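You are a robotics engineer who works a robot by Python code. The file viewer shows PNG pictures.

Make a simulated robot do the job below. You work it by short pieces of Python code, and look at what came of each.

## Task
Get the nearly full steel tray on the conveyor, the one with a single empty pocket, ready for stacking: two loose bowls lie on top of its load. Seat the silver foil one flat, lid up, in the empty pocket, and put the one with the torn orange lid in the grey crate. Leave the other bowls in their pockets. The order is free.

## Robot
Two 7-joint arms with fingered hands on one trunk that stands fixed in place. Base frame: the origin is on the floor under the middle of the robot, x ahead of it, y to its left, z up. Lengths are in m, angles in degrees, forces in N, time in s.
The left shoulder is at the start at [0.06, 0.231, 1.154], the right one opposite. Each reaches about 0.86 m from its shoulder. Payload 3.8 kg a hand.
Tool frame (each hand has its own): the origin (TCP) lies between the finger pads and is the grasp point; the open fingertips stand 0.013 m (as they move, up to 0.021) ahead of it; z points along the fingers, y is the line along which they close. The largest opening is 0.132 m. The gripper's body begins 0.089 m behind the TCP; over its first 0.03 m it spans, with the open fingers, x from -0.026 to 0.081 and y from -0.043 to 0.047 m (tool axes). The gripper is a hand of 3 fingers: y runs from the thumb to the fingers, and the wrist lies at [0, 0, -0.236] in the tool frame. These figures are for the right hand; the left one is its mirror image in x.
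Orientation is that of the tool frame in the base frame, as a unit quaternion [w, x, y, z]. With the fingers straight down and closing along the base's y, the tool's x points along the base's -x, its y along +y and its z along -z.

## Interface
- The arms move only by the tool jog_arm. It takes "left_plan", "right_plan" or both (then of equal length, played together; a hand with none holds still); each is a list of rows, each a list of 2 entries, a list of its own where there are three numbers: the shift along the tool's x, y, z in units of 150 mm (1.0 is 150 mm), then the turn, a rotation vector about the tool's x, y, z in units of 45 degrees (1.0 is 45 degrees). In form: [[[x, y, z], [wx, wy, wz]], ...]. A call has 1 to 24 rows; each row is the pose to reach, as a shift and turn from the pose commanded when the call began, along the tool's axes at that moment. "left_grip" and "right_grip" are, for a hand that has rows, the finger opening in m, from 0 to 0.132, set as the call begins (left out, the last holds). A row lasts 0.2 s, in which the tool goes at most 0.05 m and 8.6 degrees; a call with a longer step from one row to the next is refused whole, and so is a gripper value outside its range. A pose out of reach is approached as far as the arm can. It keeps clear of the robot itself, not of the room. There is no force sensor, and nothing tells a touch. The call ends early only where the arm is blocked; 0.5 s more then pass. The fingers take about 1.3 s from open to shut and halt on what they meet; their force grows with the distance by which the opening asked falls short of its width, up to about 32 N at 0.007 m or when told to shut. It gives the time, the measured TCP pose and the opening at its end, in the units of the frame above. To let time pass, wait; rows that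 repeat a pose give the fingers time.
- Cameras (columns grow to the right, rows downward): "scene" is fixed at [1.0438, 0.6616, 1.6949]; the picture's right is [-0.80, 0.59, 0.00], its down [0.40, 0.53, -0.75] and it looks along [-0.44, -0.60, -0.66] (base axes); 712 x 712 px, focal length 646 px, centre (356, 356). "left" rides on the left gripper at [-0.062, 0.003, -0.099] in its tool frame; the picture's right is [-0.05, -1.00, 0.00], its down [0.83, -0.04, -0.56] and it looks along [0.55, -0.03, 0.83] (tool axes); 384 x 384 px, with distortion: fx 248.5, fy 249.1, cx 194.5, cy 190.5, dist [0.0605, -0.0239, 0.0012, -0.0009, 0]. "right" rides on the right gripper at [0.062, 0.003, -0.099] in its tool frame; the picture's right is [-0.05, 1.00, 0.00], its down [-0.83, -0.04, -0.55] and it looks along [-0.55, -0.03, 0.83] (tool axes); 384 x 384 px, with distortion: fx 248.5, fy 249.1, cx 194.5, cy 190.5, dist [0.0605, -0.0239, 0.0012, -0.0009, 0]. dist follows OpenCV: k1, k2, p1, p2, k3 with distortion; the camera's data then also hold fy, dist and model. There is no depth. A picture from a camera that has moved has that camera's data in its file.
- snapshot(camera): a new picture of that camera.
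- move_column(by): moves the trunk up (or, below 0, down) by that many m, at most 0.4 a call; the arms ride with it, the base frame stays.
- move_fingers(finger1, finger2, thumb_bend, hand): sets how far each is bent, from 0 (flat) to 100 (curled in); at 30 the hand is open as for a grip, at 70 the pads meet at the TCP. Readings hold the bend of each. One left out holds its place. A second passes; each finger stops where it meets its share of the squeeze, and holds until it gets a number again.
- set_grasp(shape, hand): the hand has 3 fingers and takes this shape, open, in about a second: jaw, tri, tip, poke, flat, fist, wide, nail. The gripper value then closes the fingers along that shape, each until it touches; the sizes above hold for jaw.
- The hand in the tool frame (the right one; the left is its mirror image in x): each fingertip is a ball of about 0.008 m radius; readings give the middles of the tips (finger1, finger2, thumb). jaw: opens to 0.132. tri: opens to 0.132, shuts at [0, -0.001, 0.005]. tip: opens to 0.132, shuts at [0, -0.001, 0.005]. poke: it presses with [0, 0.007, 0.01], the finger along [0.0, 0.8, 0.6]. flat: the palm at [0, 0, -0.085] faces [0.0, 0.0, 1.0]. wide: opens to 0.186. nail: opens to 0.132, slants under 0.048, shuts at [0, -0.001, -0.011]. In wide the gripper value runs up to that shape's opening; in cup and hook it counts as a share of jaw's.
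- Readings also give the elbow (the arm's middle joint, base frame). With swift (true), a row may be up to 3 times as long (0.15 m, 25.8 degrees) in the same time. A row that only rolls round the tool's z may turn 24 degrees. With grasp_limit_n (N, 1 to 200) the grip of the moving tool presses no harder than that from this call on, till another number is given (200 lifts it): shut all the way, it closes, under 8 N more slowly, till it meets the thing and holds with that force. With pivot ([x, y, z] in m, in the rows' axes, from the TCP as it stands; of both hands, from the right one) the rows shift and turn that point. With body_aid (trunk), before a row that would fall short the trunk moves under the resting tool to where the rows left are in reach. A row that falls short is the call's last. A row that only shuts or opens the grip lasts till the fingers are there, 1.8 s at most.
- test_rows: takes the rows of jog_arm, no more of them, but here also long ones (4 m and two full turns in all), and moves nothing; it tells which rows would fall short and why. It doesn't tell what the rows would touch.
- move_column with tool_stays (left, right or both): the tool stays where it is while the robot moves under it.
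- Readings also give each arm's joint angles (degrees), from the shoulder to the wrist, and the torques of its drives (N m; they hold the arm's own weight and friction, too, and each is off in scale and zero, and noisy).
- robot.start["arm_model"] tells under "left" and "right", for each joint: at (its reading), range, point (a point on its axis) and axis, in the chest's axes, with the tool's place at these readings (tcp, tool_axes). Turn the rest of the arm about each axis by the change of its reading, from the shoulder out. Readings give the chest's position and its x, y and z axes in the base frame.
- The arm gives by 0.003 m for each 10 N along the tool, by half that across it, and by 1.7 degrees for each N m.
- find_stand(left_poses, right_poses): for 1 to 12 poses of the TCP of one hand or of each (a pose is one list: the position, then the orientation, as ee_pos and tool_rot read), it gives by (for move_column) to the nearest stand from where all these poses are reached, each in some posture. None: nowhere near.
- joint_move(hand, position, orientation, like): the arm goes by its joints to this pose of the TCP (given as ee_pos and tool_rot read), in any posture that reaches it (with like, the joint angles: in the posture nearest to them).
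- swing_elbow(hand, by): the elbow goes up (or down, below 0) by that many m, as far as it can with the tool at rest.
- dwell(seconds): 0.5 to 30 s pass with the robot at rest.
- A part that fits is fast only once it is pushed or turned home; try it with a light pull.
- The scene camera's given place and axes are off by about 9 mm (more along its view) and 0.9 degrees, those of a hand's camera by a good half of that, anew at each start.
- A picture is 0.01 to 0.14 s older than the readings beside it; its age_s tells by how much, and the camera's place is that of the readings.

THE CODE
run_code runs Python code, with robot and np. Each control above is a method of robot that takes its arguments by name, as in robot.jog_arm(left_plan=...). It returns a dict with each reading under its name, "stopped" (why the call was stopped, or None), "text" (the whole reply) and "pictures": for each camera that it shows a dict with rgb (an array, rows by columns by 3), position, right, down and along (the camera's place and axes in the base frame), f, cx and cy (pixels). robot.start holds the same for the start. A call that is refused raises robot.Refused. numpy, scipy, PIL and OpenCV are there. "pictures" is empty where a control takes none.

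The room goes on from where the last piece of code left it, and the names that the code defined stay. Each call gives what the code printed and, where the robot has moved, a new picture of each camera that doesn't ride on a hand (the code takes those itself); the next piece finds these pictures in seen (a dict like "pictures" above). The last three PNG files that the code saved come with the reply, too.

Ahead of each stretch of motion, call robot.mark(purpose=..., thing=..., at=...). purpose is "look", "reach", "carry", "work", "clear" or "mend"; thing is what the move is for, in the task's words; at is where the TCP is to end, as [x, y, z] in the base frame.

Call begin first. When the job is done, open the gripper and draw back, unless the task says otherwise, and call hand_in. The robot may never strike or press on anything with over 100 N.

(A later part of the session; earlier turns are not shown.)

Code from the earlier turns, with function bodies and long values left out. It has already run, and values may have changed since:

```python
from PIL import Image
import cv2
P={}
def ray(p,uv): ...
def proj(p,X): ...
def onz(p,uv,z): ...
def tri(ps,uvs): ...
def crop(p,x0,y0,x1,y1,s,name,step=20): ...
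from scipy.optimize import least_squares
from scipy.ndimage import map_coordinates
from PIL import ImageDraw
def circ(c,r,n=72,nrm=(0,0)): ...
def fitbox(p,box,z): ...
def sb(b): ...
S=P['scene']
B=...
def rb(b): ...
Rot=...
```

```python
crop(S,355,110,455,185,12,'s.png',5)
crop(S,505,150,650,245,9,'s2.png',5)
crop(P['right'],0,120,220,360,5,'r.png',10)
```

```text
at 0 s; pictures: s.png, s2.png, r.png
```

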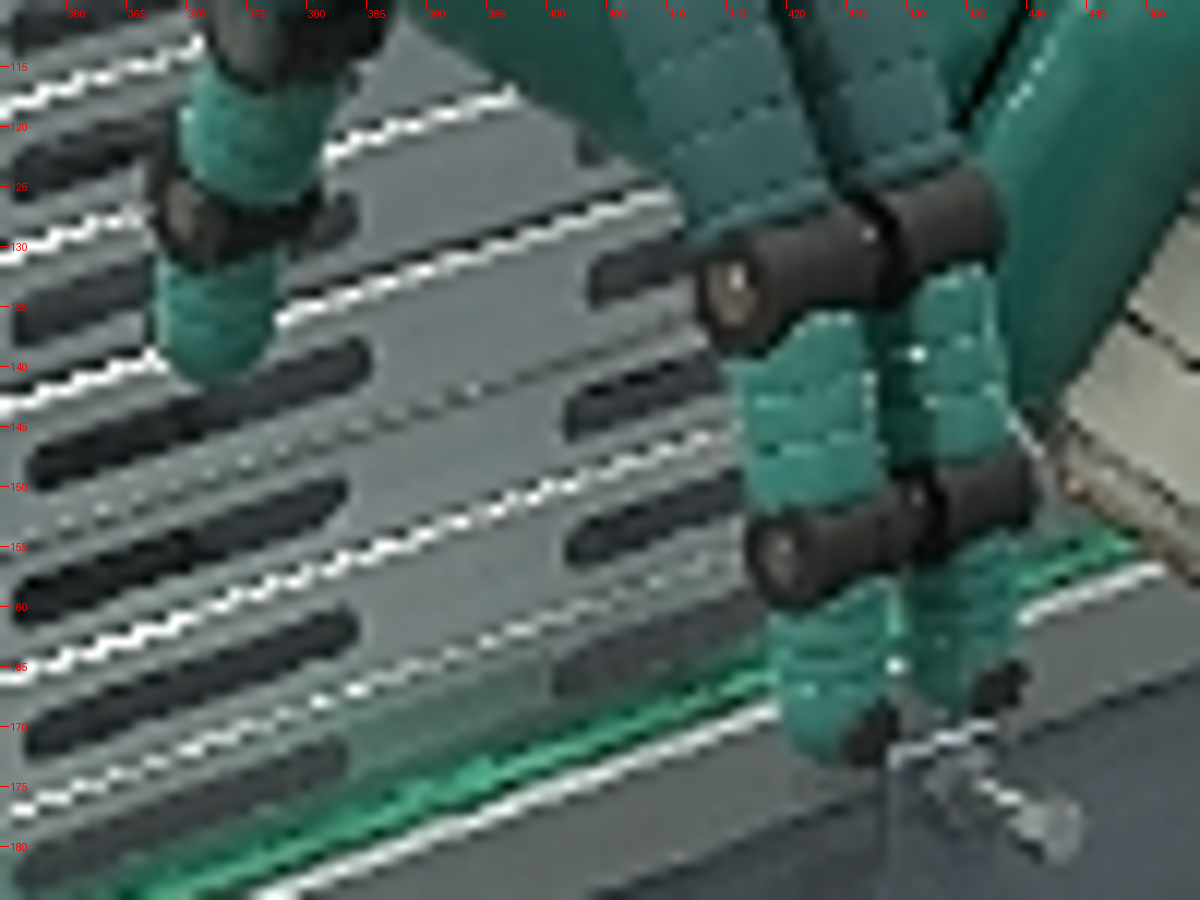

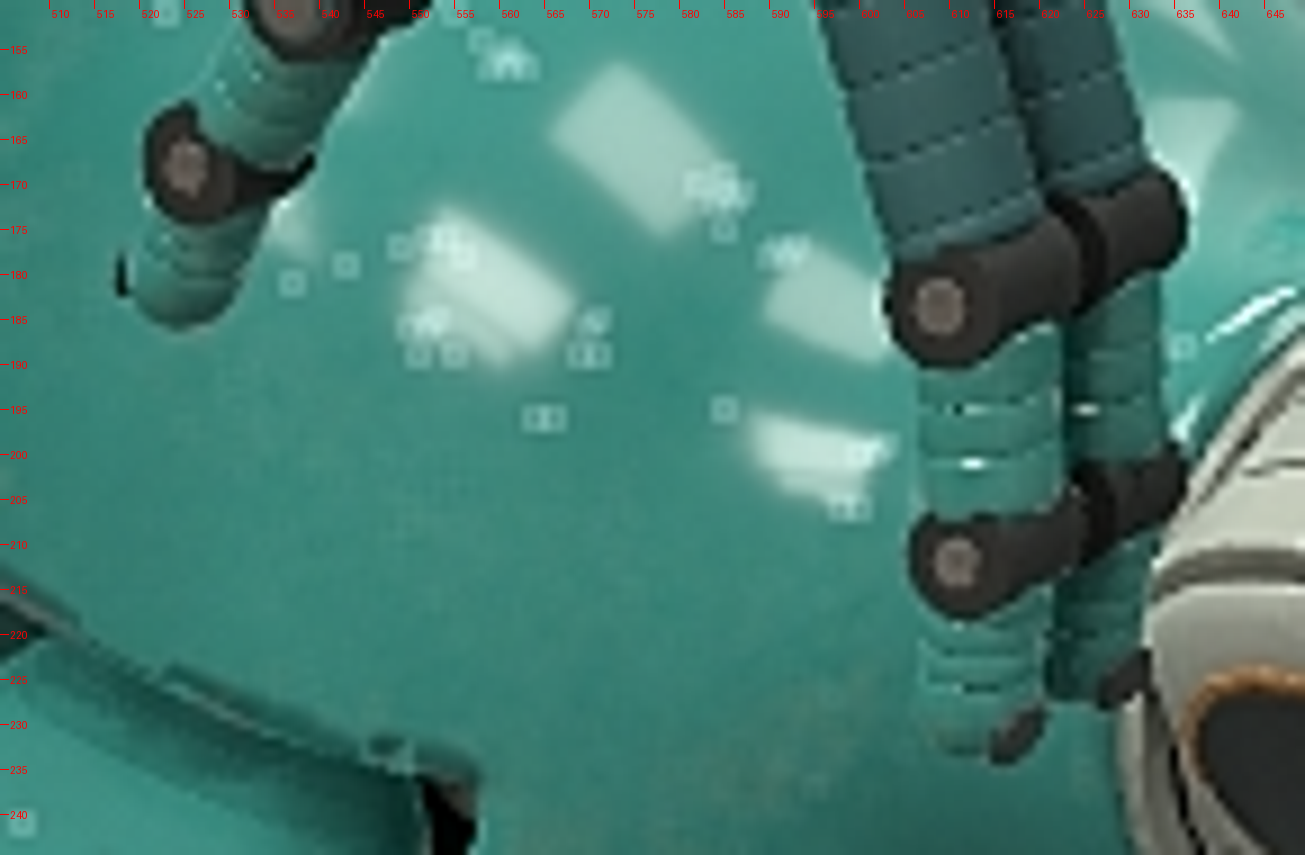

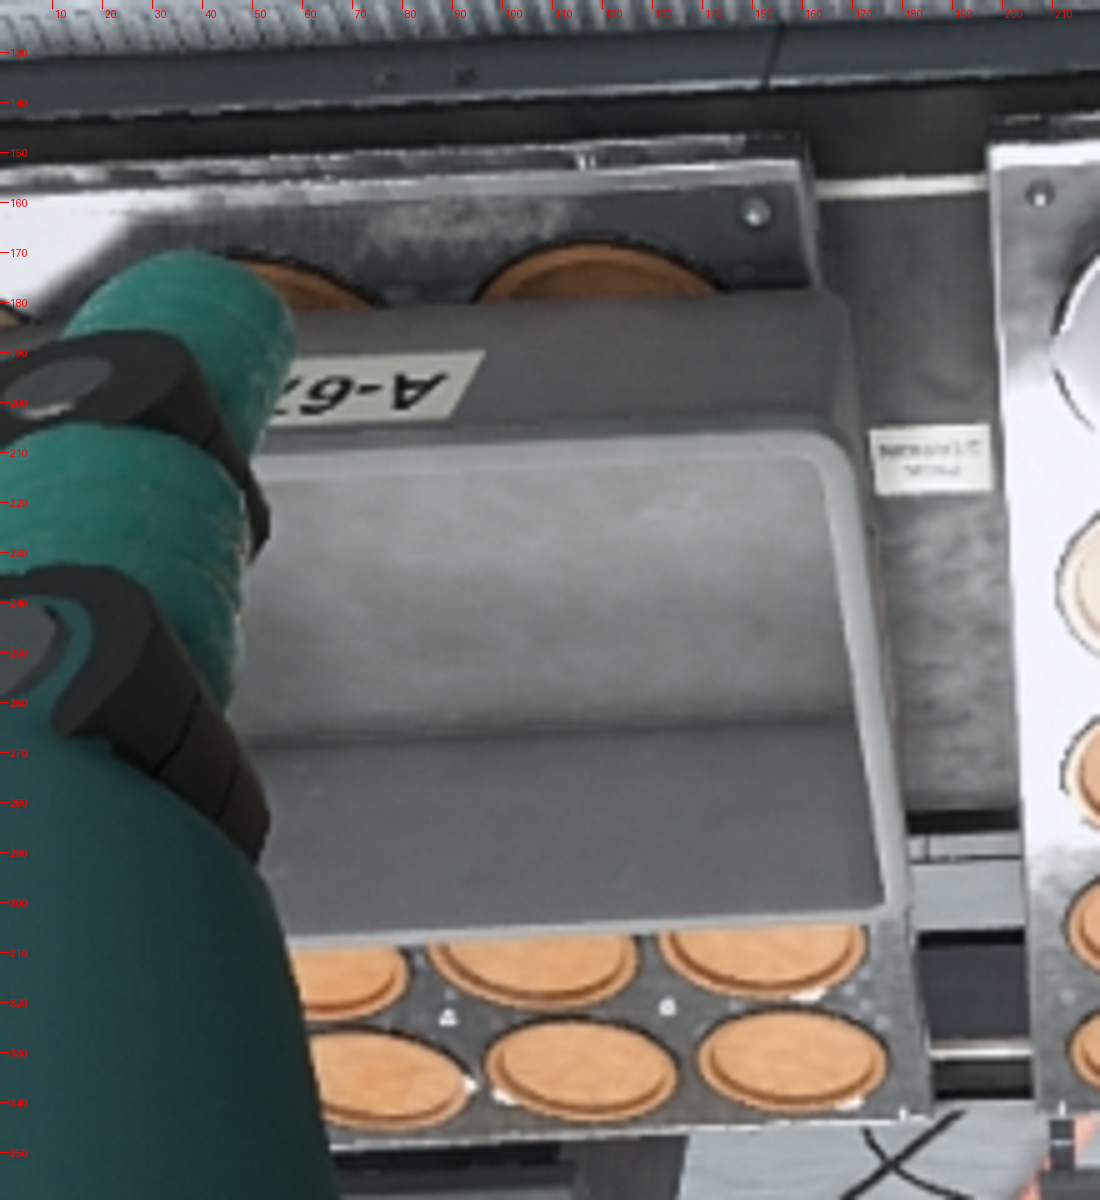

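```python
from scipy import ndimage as ndi
def Rq(q): return Rot.from_quat([q[1],q[2],q[3],q[0]]).as_matrix()
def qR(R):
    x,y,z,w=Rot.from_matrix(R).as_quat(); return [float(w),float(x),float(y),float(z)]
def corr(p,d):
    q=dict(p); A=np.stack([p['right'],p['down'],p['along']],1)
    U,_,Vt=np.linalg.svd(A);A=U@Vt
    A2=A@Rot.from_rotvec(d[3:6]).as_matrix()
    q['position']=p['position']+A@d[:3]; q['right'],q['down'],q['along']=A2.T
    return q
def blobs(p,minA=300):
    a=p['rgb'].astype(float); o=(a[...,0]-a[...,2])
    m=(o>35)&(a[...,0]>a[...,1]+12)&(a[...,0]>110)
    m=ndi.binary_fill_holes(m); m=ndi.binary_opening(m,iterations=1)
    L,n=ndi.label(m); out=[]
    for i in range(1,n+1):
        mm=(L==i)
        if mm.sum()<minA: continue
        c=max(cv2.findContours(mm.astype(np.uint8),cv2.RETR_EXTERNAL,cv2.CHAIN_APPROX_NONE)[0],key=len)[:,0,:].astype(float)
        H,W=mm.shape
        if c[:,0].min()<1 or c[:,1].min()<1 or c[:,0].max()>W-2 or c[:,1].max()>H-2: continue
        e=cv2.fitEllipse(c.astype(np.float32)); ar=np.pi*e[1][0]*e[1][1]/4
        if abs(cv2.contourArea(c.astype(np.float32))/ar-1)>0.015: continue
        ctr=np.array(e[0]); v=c-ctr; c=c+0.5*v/np.linalg.norm(v,axis=1,keepdims=True)
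        out.append((ctr,c[::max(1,len(c)//40)]))
    return out
def gridobs(p,g=(0.605,-0.03,0.154,0.85)):
    o=[]
    for ctr,c in blobs(p):
        X=onz(p,ctr,g[3])[0]; i=(X[0]-g[0])/g[2]; j=(X[1]-g[1])/g[2]
        if j<-.4 or abs(i-round(i))>.25 or abs(j-round(j))>.25: continue
        if (round(i),round(j)) in [(0,0),(0,2)] and not globals().get('moved'): continue
        o.append((round(i),round(j),c))
    return o
OBS=[('scene',S,gridobs(S)),('right',P['right'],gridobs(P['right']))]
for n,p,o in OBS: print(n,[(i,j) for i,j,c in o])
TIPS=[]
for h,uv in [('left',[(613.3,227.3),(626,221.3),(524.7,180)]),('right',[(434.8,163.8),(424,168),(372.5,136.6)])]:
    T=np.array(robot.start[h+'_fingertips'])@Rq(robot.start[h+'_tool_rot']).T+robot.start[h+'_ee_pos']
    TIPS.append((T,np.array(uv)))
def gpos(g,i,j):
    c,s=np.cos(g[3]),np.sin(g[3]); return np.array([g[0]+c*i*g[4]-s*j*g[5],g[1]+s*i*g[4]+c*j*g[5],g[2]])
def BA():
    def f(x):
        D={'scene':x[0:6],'right':x[6:12],'left':x[12:18]}; g=x[18:]
        r=[x[0:3]/[.006,.006,.009],x[3:6]/.01,x[6:9]/.003,x[9:12]/.005,x[12:15]/.003,x[15:18]/.005]
        for n,p,o in OBS:
            q=corr(p,D[n])
            for i,j,c in o:
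                C=gpos(g,i,j); X=onz(q,c,g[2]); dist=np.linalg.norm(C-q['position'])
                r.append((np.linalg.norm(X[:,:2]-C[:2],axis=1)-g[6])/dist*p['f']/2.0)
        q=corr(S,D['scene'])
        for T,uv in TIPS: r.append((proj(q,T)-uv).ravel()/0.8)
        return np.concatenate(r)
    s=least_squares(f,np.r_[np.zeros(18),.605,-.03,.85,0,.154,.154,.067],loss='soft_l1',x_scale=.01)
    x=s.x; sd=np.sqrt(np.diag(np.linalg.inv(s.jac.T@s.jac)))
    print('grid',x[18:].round(4),'sd',sd[18:].round(4)); print(x[:18].reshape(3,6).round(4)); print('rms',s.fun.std(),s.fun[-12:].round(1))
    return {'scene':x[0:6],'right':x[6:12],'left':x[12:18]},x[18:]
D,G=BA()
Sc=corr(S,D['scene']);Rc=corr(P['right'],D['right'])
for k,b in B.items():
    for z in (G[2]-.003,G[2],G[2]+.03,G[2]+.04):
        print(k,round(z,3),*fitbox(Sc,sb(b),z))
print(tri([Sc,Rc],[(327.5,390),(244.5,186)]))
print('crate corners',tri([Sc,Rc],[(284,295.5),(165,211)]),tri([Sc,Rc],[(144.5,356.5),(176.5,300.5)]))
for j in range(5): print(j,gpos(G,0,j))
```

```text
scene [(1, 0), (0, 1), (2, 0), (1, 1), (3, 0), (2, 1), (1, 2), (3, 1), (2, 2)]
right [(1, 1), (2, 1), (2, 0), (3, 1), (3, 0), (4, 1), (4, 0)]
grid [ 0.6068 -0.025   0.8572 -0.0039  0.152   0.1522  0.0676] sd [0.0021 0.0027 0.0032 0.0038 0.0008 0.0008 0.0004]
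[[ 0.002   0.0073  0.0019  0.0019  0.0075  0.0213]
 [-0.0009  0.0011 -0.0014 -0.0053 -0.0002  0.001 ]
 [ 0.     -0.      0.     -0.     -0.     -0.    ]]
rms 0.27090289566189985 [-0.1  0.4 -0.6  0.5  2.1 -0.5  0.4 -0.  -0.3 -0.  -0.4 -0.7]
torn 0.854 [0.5754 0.2643 0.0725] [-0.21  0.26  0.2  -0.24]
torn 0.857 [0.5771 0.2657 0.0723] [-0.21  0.26  0.2  -0.24]
torn 0.887 [0.594  0.2801 0.0696] [-0.21  0.26  0.2  -0.24]
torn 0.897 [0.5996 0.285  0.0688] [-0.21  0.26  0.2  -0.24]
foil 0.854 [ 0.5735 -0.0461  0.073 ] [-0.03  0.05  0.03 -0.04]
foil 0.857 [ 0.5752 -0.0435  0.0728] [-0.03  0.05  0.03 -0.04]
foil 0.887 [ 0.5922 -0.0179  0.0702] [-0.03  0.05  0.03 -0.04]
foil 0.897 [ 0.5978 -0.0094  0.0693] [-0.03  0.05  0.03 -0.04]
hole 0.854 [0.608  0.4322 0.0634] [ 0.25 -0.29 -0.25  0.26]
hole 0.857 [0.6096 0.433  0.0631] [ 0.25 -0.29 -0.25  0.26]
hole 0.887 [0.6253 0.4414 0.0609] [ 0.25 -0.29 -0.25  0.26]
hole 0.897 [0.6305 0.4442 0.0601] [ 0.25 -0.29 -0.25  0.26]
b01 0.854 [0.6064 0.1262 0.0703] [-0.12  0.17  0.12 -0.15]
b01 0.857 [0.608  0.1282 0.0701] [-0.12  0.17  0.12 -0.15]
b01 0.887 [0.6237 0.1476 0.0675] [-0.12  0.17  0.12 -0.15]
b01 0.897 [0.629  0.1541 0.0667] [-0.12  0.17  0.12 -0.15]
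b12 0.854 [0.7591 0.2782 0.0702] [-0.35  0.4   0.35 -0.36]
b12 0.857 [0.7601 0.2796 0.07  ] [-0.35  0.4   0.35 -0.36]
b12 0.887 [0.7704 0.2936 0.0674] [-0.35  0.4   0.35 -0.36]
b12 0.897 [0.7738 0.2982 0.0666] [-0.35  0.4   0.35 -0.36]
(array([ 0.58833316, -0.02242862,  0.87759316]), [np.float64(0.0007466465938941614), np.float64(0.0007466465938941886)])
crate corners (array([ 0.56532555, -0.18381283,  0.98244224]), [np.float64(0.001390435525100012), np.float64(0.0013904355251001363)]) (array([ 0.83873554, -0.18792606,  0.97999408]), [np.float64(0.000718092309600011), np.float64(0.0007180923096001444)])
0 [ 0.60679629 -0.02501874  0.85722276]
1 [0.60738629 0.127157   0.85722276]
2 [0.60797629 0.27933274 0.85722276]
3 [0.60856629 0.43150848 0.85722276]
4 [0.60915629 0.58368422 0.85722276]
at 0 s; pictures: none, as the robot has not moved
```

```python
for uv in [(193.5,221.5),(284,295.5),(144.5,356.5),(68.5,260)]: print(onz(Sc,uv,0.981).round(3))
for uv in [(200,262.5)]: print('floor',onz(Sc,uv,0.862).round(3))
R0=np.diag([-1.,1,-1])
def Rd(yaw,tilt=0): return Rot.from_euler('z',yaw,degrees=True).as_matrix()@R0@Rot.from_euler('y',tilt,degrees=True).as_matrix()
def pose(p,R): return [float(v) for v in p]+qR(R)
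def fs(**k):
    try:
        r=robot.find_stand(**k); return r['text']
    except Exception as e: return repr(e)
foil=np.array([.59,-.02,.885]);torn=np.array([.594,.28,.887]);hole=np.array([.608,.432,.86]);crate=np.array([.67,-.32,.895])
print('L foil',fs(left_poses=[pose(foil,Rd(45)),pose(hole,Rd(45))]))
print('R torn',fs(right_poses=[pose(torn,Rd(45))]))
print('R crate',fs(right_poses=[pose(crate,Rd(0))]))
print('R both',fs(right_poses=[pose(torn,Rd(45)),pose(crate,Rd(0))]))
print('L crate',fs(left_poses=[pose(crate,Rd(-45))]))
for t in (-10,-20,-30,-40):
    print(t,Rd(45,t)[:,2].round(2),fs(right_poses=[pose(torn,Rd(45,t))]))
```

```text
[[ 0.571 -0.539  0.981]]
[[ 0.565 -0.187  0.981]]
[[ 0.839 -0.188  0.981]]
[[ 0.838 -0.558  0.981]]
floor [[ 0.566 -0.561  0.862]]
L foil by: -0.1
R torn by: None
R crate by: -0.1
R both by: None
L crate by: None
-10 [ 0.12  0.12 -0.98] by: None
-20 [ 0.24  0.24 -0.94] by: None
-30 [ 0.35  0.35 -0.87] by: None
-40 [ 0.45  0.45 -0.77] by: -0.1
at 0 s; pictures: scene
```

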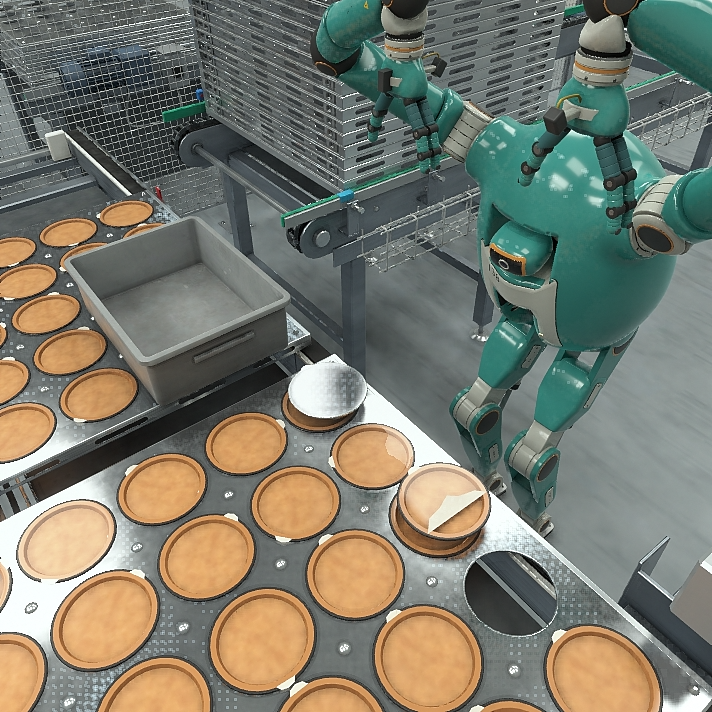

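```python
import time
t0=time.time()
for x in (.6,.63,.66,.69,.72,.75,.78,.81):
    print('x',x,fs(right_poses=[pose([x,-.23,.885],Rd(0))]))
for y in (0,.05,.1,.127,.16,.2,.24):
    print('y',y,fs(right_poses=[pose([.594,y,.887],Rd(45))]))
for t in (-25,-30,-33,-36):
    print(t,[fs(right_poses=[pose(torn,Rd(a,t))]) for a in (45,55)])
for t in (0,-20,-30,-40):
    print('L',t,fs(left_poses=[pose([.65,-.28,.90],Rd(-45,t))]),fs(left_poses=[pose([.64,-.27,1.03],Rd(-45,t))]))
print(time.time()-t0)
```

```text
x 0.6 by: -0.1
x 0.63 by: -0.1
x 0.66 by: -0.1
x 0.69 by: None
x 0.72 by: None
x 0.75 by: None
x 0.78 by: None
x 0.81 by: None
y 0 by: -0.1
y 0.05 by: -0.1
y 0.1 by: None
y 0.127 by: None
y 0.16 by: None
y 0.2 by: None
y 0.24 by: None
-25 ['by: None', 'by: None']
-30 ['by: None', 'by: None']
-33 ['by: -0.1', 'by: -0.1']
-36 ['by: -0.1', 'by: -0.1']
L 0 by: None by: None
L -20 by: None by: None
L -30 by: None by: None
L -40 by: None by: None
3.5477590560913086
at 0 s; pictures: scene
```

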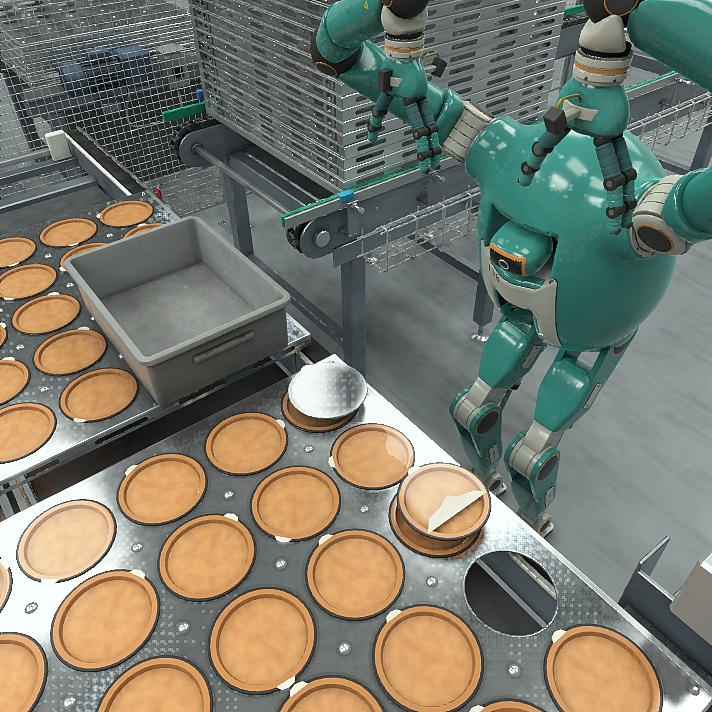

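```python
from scipy.spatial.transform import Slerp
CMD={h:(np.array(robot.start[h+'_ee_pos']),Rq(robot.start[h+'_tool_rot'])) for h in ('left','right')}
def path(start,wps,n=None,vmax=.04,wmax=7.,blend=.04):
    pts=[start]+list(wps); Ps=np.array([p for p,R in pts],float); Rs=Rot.from_matrix([R for p,R in pts])
    c=[max(np.linalg.norm(Ps[i+1]-Ps[i])/vmax,np.degrees((Rs[i].inv()*Rs[i+1]).magnitude())/wmax,1e-6) for i in range(len(pts)-1)]
    s=np.r_[0,np.cumsum(c)]; u=np.linspace(0,s[-1],801)
    X=np.stack([np.interp(u,s,Ps[:,k]) for k in range(3)],1)
    w=int(min(200,blend/vmax/s[-1]*800))
    if w>1 and len(pts)>2:
        Xp=np.r_[2*X[0]-X[w:0:-1],X,2*X[-1]-X[-2:-w-2:-1]]
        X=ndi.uniform_filter1d(Xp,2*w+1,axis=0)[w:-w]
    if n is None: n=max(2,int(np.ceil(s[-1]+2)))
    tt=(np.arange(n)+.5); v=np.minimum(1,np.minimum(tt,n-tt)/2.2); f=np.cumsum(v)/v.sum()
    f=np.clip(f,0,1); sl=Slerp(s,Rs)
    return [(np.array([np.interp(a*s[-1],u,X[:,k]) for k in range(3)]),sl(min(a*s[-1],s[-1])).as_matrix()) for a in f]
def rows(start,poses):
    p0,Ra=start
    return [[(Ra.T@(p-p0)/.15).tolist(),(Rot.from_matrix(Ra.T@R).as_rotvec(degrees=True)/45).tolist()] for p,R in poses]
def test(**k):
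    try: return robot.test_rows(**{h+'_plan':rows(CMD[h],v) for h,v in k.items()})['text']
    except Exception as e: return repr(e)
up=np.array([0,0,1.])
for yaw in (45,-45):
    print('LEFT',yaw,test(left=[(foil+.12*up,Rd(yaw)),(foil,Rd(yaw)),(foil+.07*up,Rd(yaw)),(hole+.1*up,Rd(yaw)),(hole,Rd(yaw)),(hole+.15*up,Rd(yaw))]))
for t in (-34,-36,-38,-40,-42):
    R=Rd(45,t); print('RIGHT',t,test(right=[(torn-.1*R[:,2]+.02*up,R),(torn-.008*up,R),(torn+.05*up-.02*R[:,2],R),(np.array([.62,0,1.03]),Rd(25,t)),(np.array([.74,-.37,1.05]),Rd(-10,t)),(np.array([.74,-.37,.885]),Rd(-10,t))]))
def onx(p,uv,h,x):
    p0,R=CMD[h]; o=R.T@(p['position']-p0); d=R.T@ray(p,uv)[0]; return (o+d*(x-o[0])/d[0]).round(4)
print([onx(Sc,uv,'left',-.022) for uv in [(609,183.5),(610.7,212)]],onx(Sc,(613.3,227.3),'left',-.012))
print([onx(Sc,uv,'left',-.010) for uv in [(536,148),(525,168)]],onx(Sc,(524.7,180),'left',0))
```

```text
LEFT 45 every row is in reach
left fingertips at the last pose, as now bent (base frame): [[0.564, 0.493, 1.006], [0.547, 0.476, 1.006], [0.661, 0.379, 1.007]]
LEFT -45 every row is in reach
left fingertips at the last pose, as now bent (base frame): [[0.668, 0.476, 1.006], [0.651, 0.493, 1.006], [0.555, 0.379, 1.007]]
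RIGHT -34 every row is in reach
right fingertips at the last pose, as now bent (base frame): [[0.746, -0.294, 0.874], [0.765, -0.298, 0.887], [0.729, -0.443, 0.881]]
RIGHT -36 every row is in reach
right fingertips at the last pose, as now bent (base frame): [[0.746, -0.295, 0.873], [0.765, -0.298, 0.887], [0.729, -0.443, 0.881]]
RIGHT -38 every row is in reach
right fingertips at the last pose, as now bent (base frame): [[0.747, -0.295, 0.873], [0.765, -0.298, 0.888], [0.729, -0.443, 0.881]]
RIGHT -40 every row is in reach
right fingertips at the last pose, as now bent (base frame): [[0.747, -0.295, 0.873], [0.765, -0.298, 0.888], [0.729, -0.443, 0.881]]
RIGHT -42 every row is in reach
right fingertips at the last pose, as now bent (base frame): [[0.747, -0.295, 0.873], [0.765, -0.298, 0.889], [0.729, -0.443, 0.881]]
[array([-0.022 ,  0.0583, -0.0498]), array([-0.022 ,  0.0701, -0.0181])] [-0.012   0.0734  0.0046]
[array([-0.01  , -0.0604, -0.0485]), array([-0.01 , -0.072, -0.017])] [ 0.     -0.0766  0.0049]
at 0 s; pictures: scene
```

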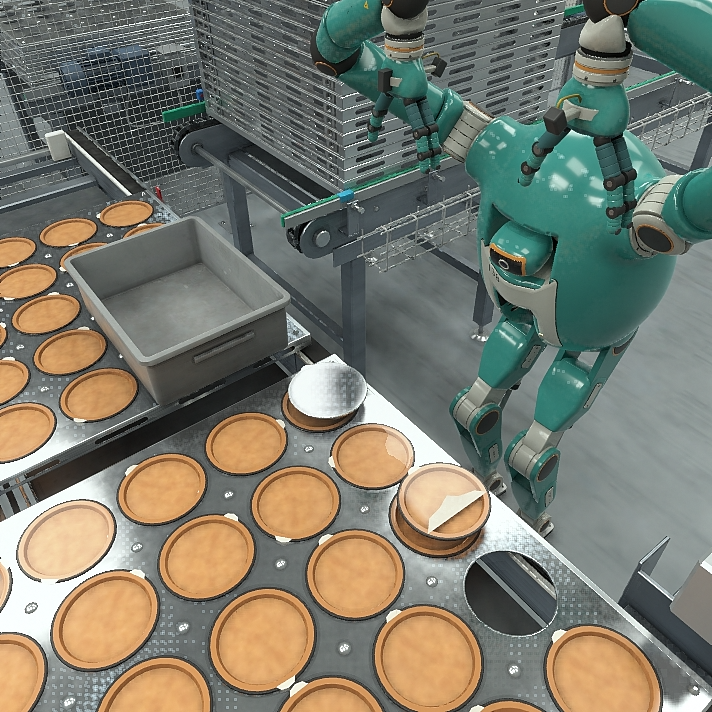

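```python
for t in (-22,-26,-28,-30,-32):
    R=Rd(44,t); print('RIGHT',t,test(right=[(torn-.08*R[:,2]+.02*up,R),(torn-.008*up,R),(torn+.05*up-.02*R[:,2],R)]).split('\n')[0][:300])
def show(r,hs=('left','right')):
    print('t',r['t'],'stopped',r['stopped'],'chest',r['chest position'])
    for h in hs:
        e=Rot.from_matrix(CMD[h][1].T@Rq(r[h+'_tool_rot'])).as_rotvec(degrees=True).round(1)
        print(h,r[h+'_ee_pos'],'cmd',CMD[h][0].round(4),'rot err',e,'w',r[h+'_gripper_width'],r[h+'_shape'],r[h+'_bend'],'\n  tips',r[h+'_fingertips'],'\n  q',r[h+'_joint angles'],'elbow',r[h+'_elbow'],'\n  tq',r[h+'_joint torques'])
def go(left=None,right=None,**k):
    global last
    pl={h:v for h,v in (('left',left),('right',right)) if v is not None}
    r=robot.jog_arm(**{h+'_plan':rows(CMD[h],v) for h,v in pl.items()},**k)
    for h,v in pl.items(): CMD[h]=v[-1]
    last=r; show(r,list(pl))
    if r['stopped'] or 'short' in r['text']: print(r['text'])
    return r
def snap(c,name=None,s=3):
    p=robot.snapshot(camera=c)['pictures'][c]
    if name: crop(p,0,0,p['rgb'].shape[1],p['rgb'].shape[0],s,name)
    return p
RL=Rd(45)
pre=foil+.085*up
pl=path(CMD['left'],[(np.array([.57,.01,1.06]),Rd(42)),(pre,RL)])
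print(len(pl),test(left=pl))
robot.mark(purpose='reach',thing='silver foil bowl',at=foil.tolist())
r=robot.set_grasp(shape='wide',hand='left'); show(r,['left'])
go(left=pl)
L1=snap('left','l.png')
```

```text
RIGHT -22 right hand would fall short: row 2, 3 (row 2: the arm is stretched; short by 0.083 m and 0.0 degrees; no clear posture reaches the last pose from here; it does with the tool turned by [29.0, -2.0, 8.0] degrees about the base axes; with body_aid the robot looks for a place from which the rows are in 
RIGHT -26 right hand would fall short: row 2, 3 (row 2: the arm is stretched; short by 0.022 m and 0.0 degrees; another posture of the arm reaches the last pose; with body_aid the robot looks for a place from which the rows are in reach)
RIGHT -28 right hand would fall short: row 2 (row 2: the arm is stretched; short by 0.007 m and 0.0 degrees; another posture of the arm reaches the last pose; with body_aid the robot looks for a place from which the rows are in reach)
RIGHT -30 every row is in reach
RIGHT -32 every row is in reach
14 every row is in reach
left fingertips at the last pose, as now bent (base frame): [[0.546, 0.041, 0.966], [0.529, 0.024, 0.966], [0.643, -0.073, 0.966]]
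t 0.9 stopped None chest [0.0239, -0.0007, 1.1255]
left [0.371, 0.236, 1.2892] cmd [0.3711 0.236  1.2892] rot err [0.1 0.  0. ] w 0.1856 wide [2.0, 2.0, 0.0] 
  tips [[-0.0122, 0.1023, -0.0116], [0.0121, 0.1022, -0.0119], [0.0002, -0.1016, -0.0149]] 
  q [169.5, 75.6, -104.2, 88.7, -43.6, 115.2, -39.7] elbow [0.1879, 0.4205, 1.3792] 
  tq [8.91, -4.34, 4.36, -3.12, -0.06, -0.07, 0.07]
t 4.2 stopped None chest [0.0257, 0.0002, 1.1227]
left [0.5886, -0.0196, 0.9701] cmd [ 0.59 -0.02  0.97] rot err [-0.1 -0.   0.3] w 0.1855 wide [2.0, 2.0, 0.0] 
  tips [[-0.0118, 0.1016, -0.0133], [0.0118, 0.1021, -0.0133], [0.0005, -0.1018, -0.0163]] 
  q [132.5, 24.3, -109.5, 53.1, -51.7, 79.1, 2.1] elbow [0.3735, 0.181, 1.2469] 
  tq [19.37, 6.45, 3.91, -3.56, -0.13, -0.11, 0.1]
at 4 s; pictures: scene, l.png
```

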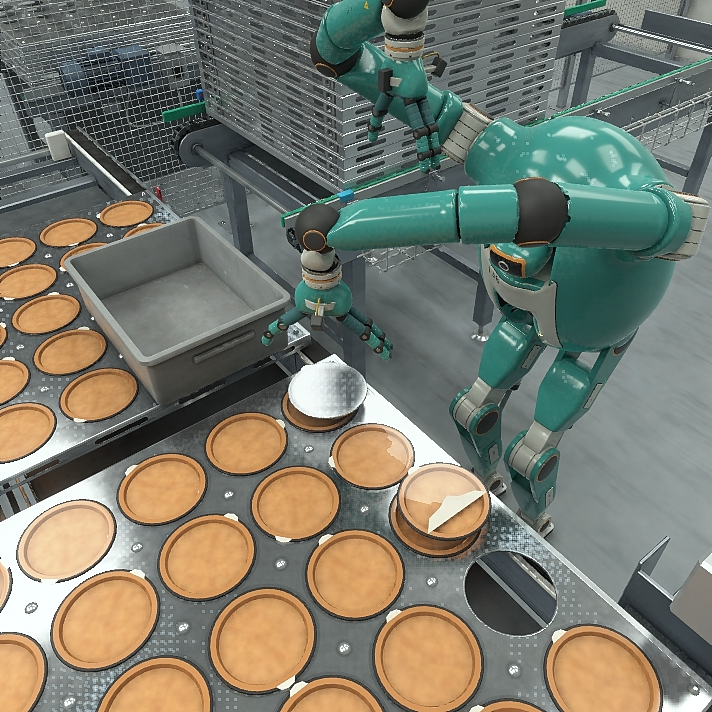

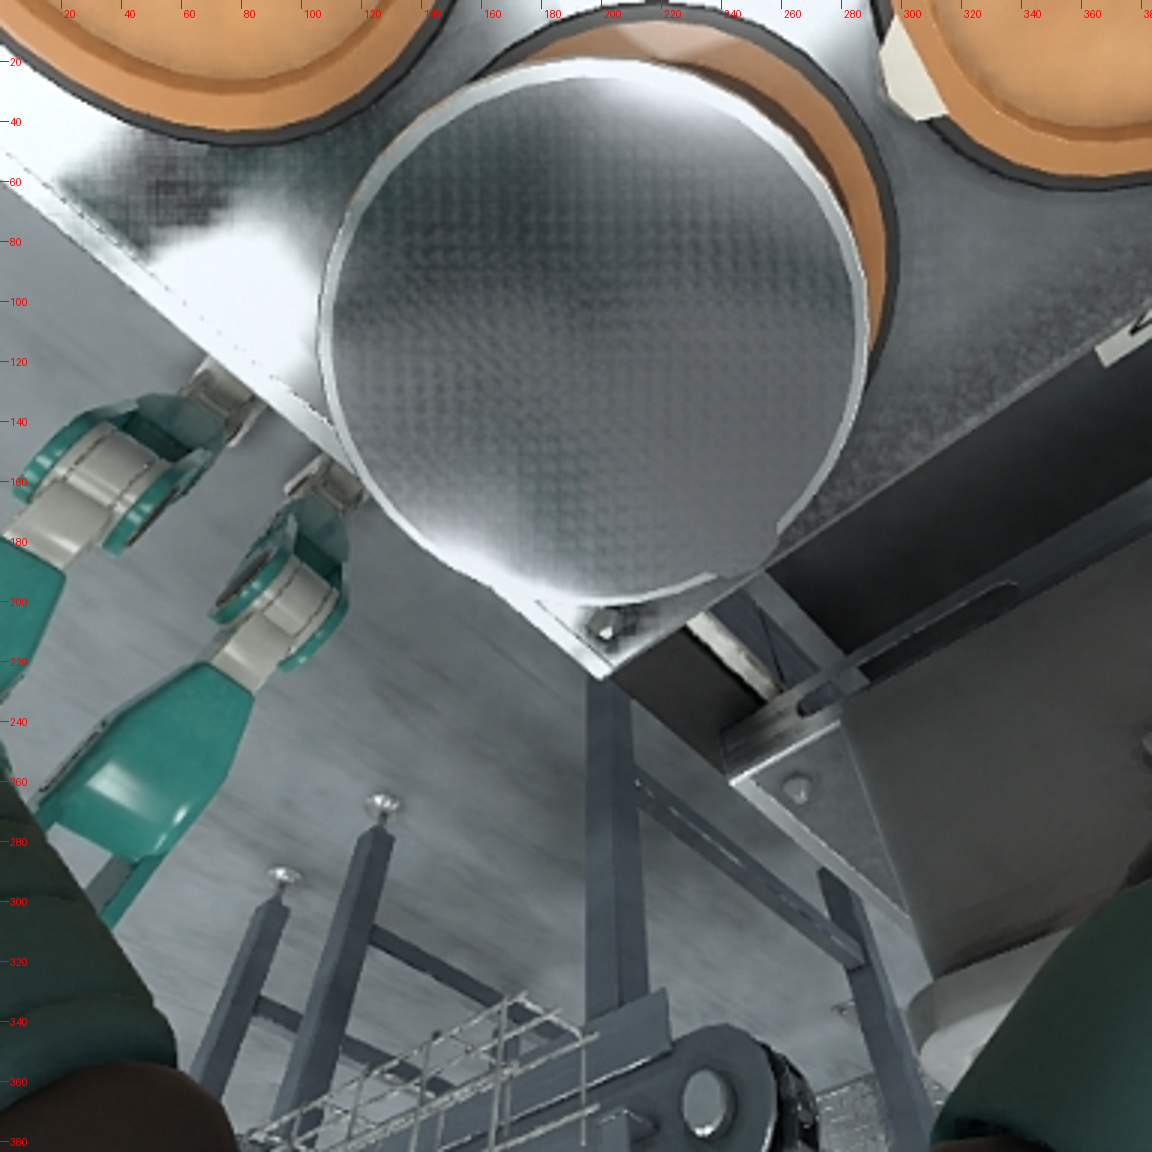

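```python
def edgepts(p,C,r,fn,n=72,w=5,sign=-1,nrm=(0,0),thr=6):
    img=fn(p['rgb'].astype(float)); a=proj(p,circ(C,r,n,nrm)); b=proj(p,circ(C,r+.001,n,nrm))
    tg=np.roll(a,-1,0)-np.roll(a,1,0); N=np.stack([tg[:,1],-tg[:,0]],1); N/=np.linalg.norm(N,axis=1,keepdims=True)
    N*=np.sign((N*(b-a)).sum(1))[:,None]; out=[]; H,W=img.shape; s=np.arange(-w,w+.01,.1)
    for q,nn in zip(a,N):
        if not(w+1<q[0]<W-w-2 and w+1<q[1]<H-w-2): continue
        pts=q+s[:,None]*nn; v=map_coordinates(img,[pts[:,1],pts[:,0]],order=1)
        g=ndi.gaussian_filter1d(v,6,order=1)*10; g=np.abs(g) if sign==0 else g*sign; k=g.argmax()
        if g[k]>thr and 3<k<len(s)-4: out.append(pts[k])
    return np.array(out)
def overlay(p,box,s,name,pts=(),curves=()):
    im=crop(p,*box,s,None); d=ImageDraw.Draw(im)
    for c in curves:
        uv=(proj(p,c)-box[:2]+.5)*s; d.line([tuple(u) for u in np.r_[uv,uv[:1]]],fill='cyan')
    for c in pts:
        for u in (np.array(c)-box[:2]+.5)*s: d.ellipse([u[0]-2,u[1]-2,u[0]+2,u[1]+2],fill='red')
    im.save(name)
org=lambda a:a[...,0]-a[...,2]; gry=lambda a:a.mean(2)
S1=seen['scene']
o=[]
for i,j in [(0,1),(1,0),(0,0)]:
    e=edgepts(L1,gpos(G,i,j),G[6],org,n=120,w=8,thr=12)
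    if (i,j)==(0,0): e=e[(e[:,0]>170)&(e[:,1]<100)&(e[:,0]>205)]
    o.append((i,j,e))
fe=(np.array([(590,58),(500,72),(420,112),(360,190),(322,290),(320,350),(340,440),(380,510),(450,570),(600,604),(680,594),(800,515),(850,425),(868,320),(850,220),(800,140),(720,82)])/3-.5)
overlay(L1,(0,0,384,230),4,'l.png',[e for i,j,e in o]+[fe],[circ(gpos(G,i,j),G[6]) for i,j,e in o])
T1=np.array(last['left_fingertips'])@Rq(last['left_tool_rot']).T+last['left_ee_pos']
print(proj(Sc,T1))
crop(S1,250,290,410,370,8,'s.png',5)
```

```text
[[385.88820213 355.54072803]
 [387.59108177 346.29118229]
 [266.85119893 339.89470488]]
at 4 s; pictures: l.png, s.png
```

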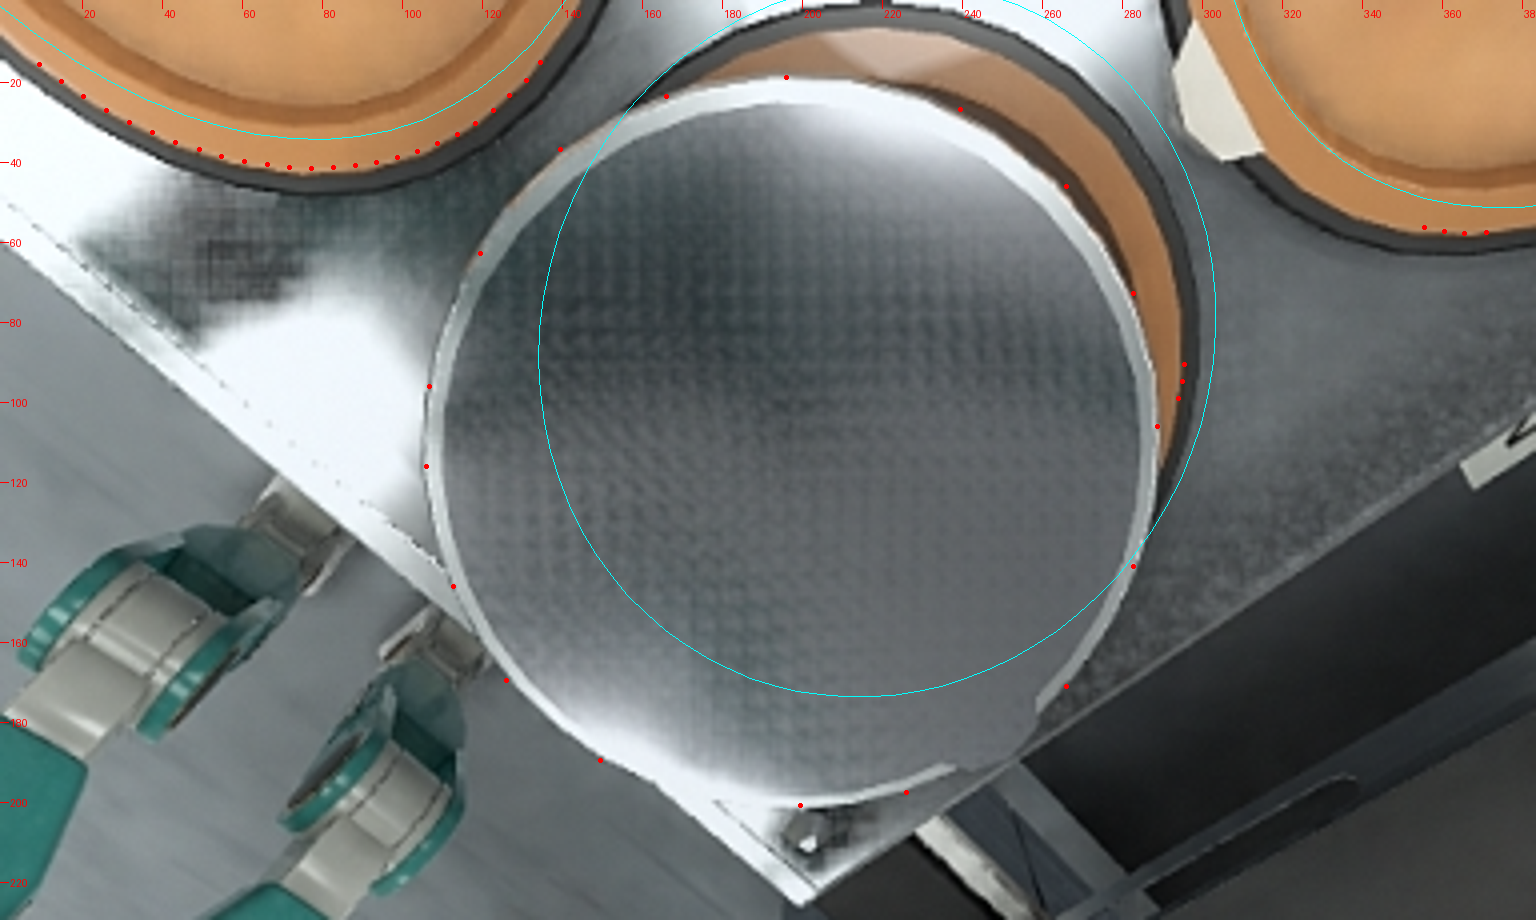

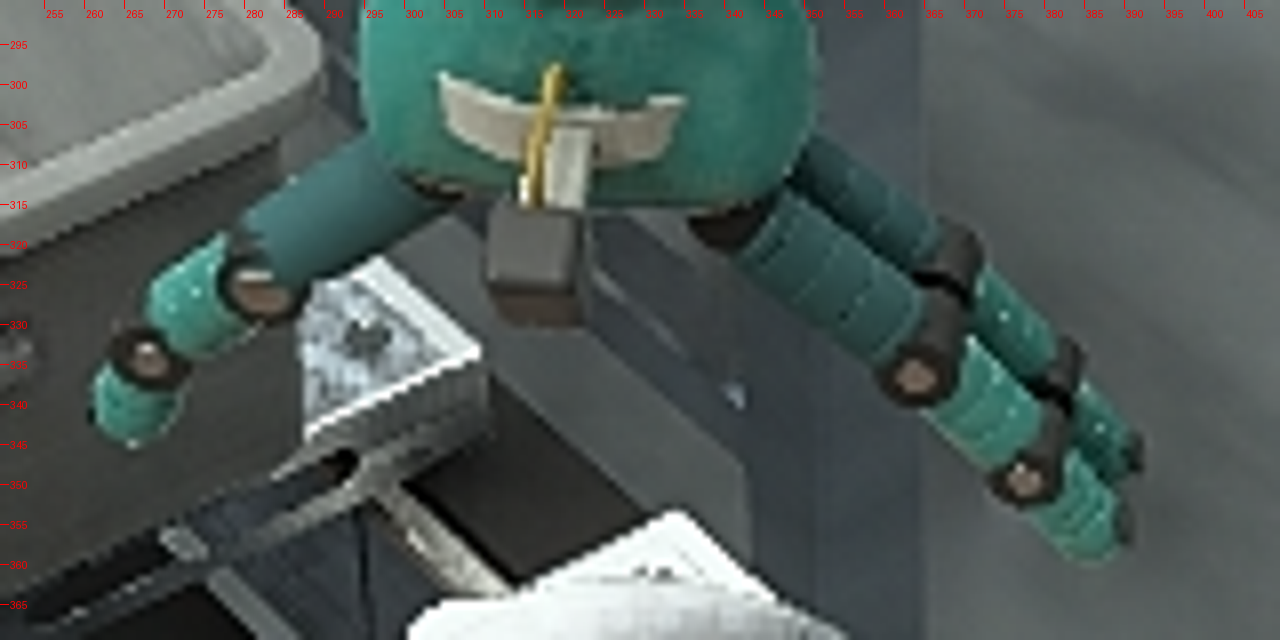

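```python
def sil(p,C,r=.008,n=48):
    v=C-p['position'];d=np.linalg.norm(v);v/=d;a=np.cross(v,[0,0,1.]);a/=np.linalg.norm(a);b=np.cross(v,a)
    t=np.linspace(0,2*np.pi,n,endpoint=False)[:,None]
    return C-v*r*r/d+r*np.sqrt(1-r*r/d/d)*(np.cos(t)*a+np.sin(t)*b)
overlay(P['left'],(0,120,384,260),4,'l.png',[],[sil(P['left'],c) for c in TIPS[0][0]])
overlay(P['right'],(0,120,384,260),4,'r.png',[],[sil(P['right'],c) for c in TIPS[1][0]])
```

```text
at 4 s; pictures: l.png, r.png
```

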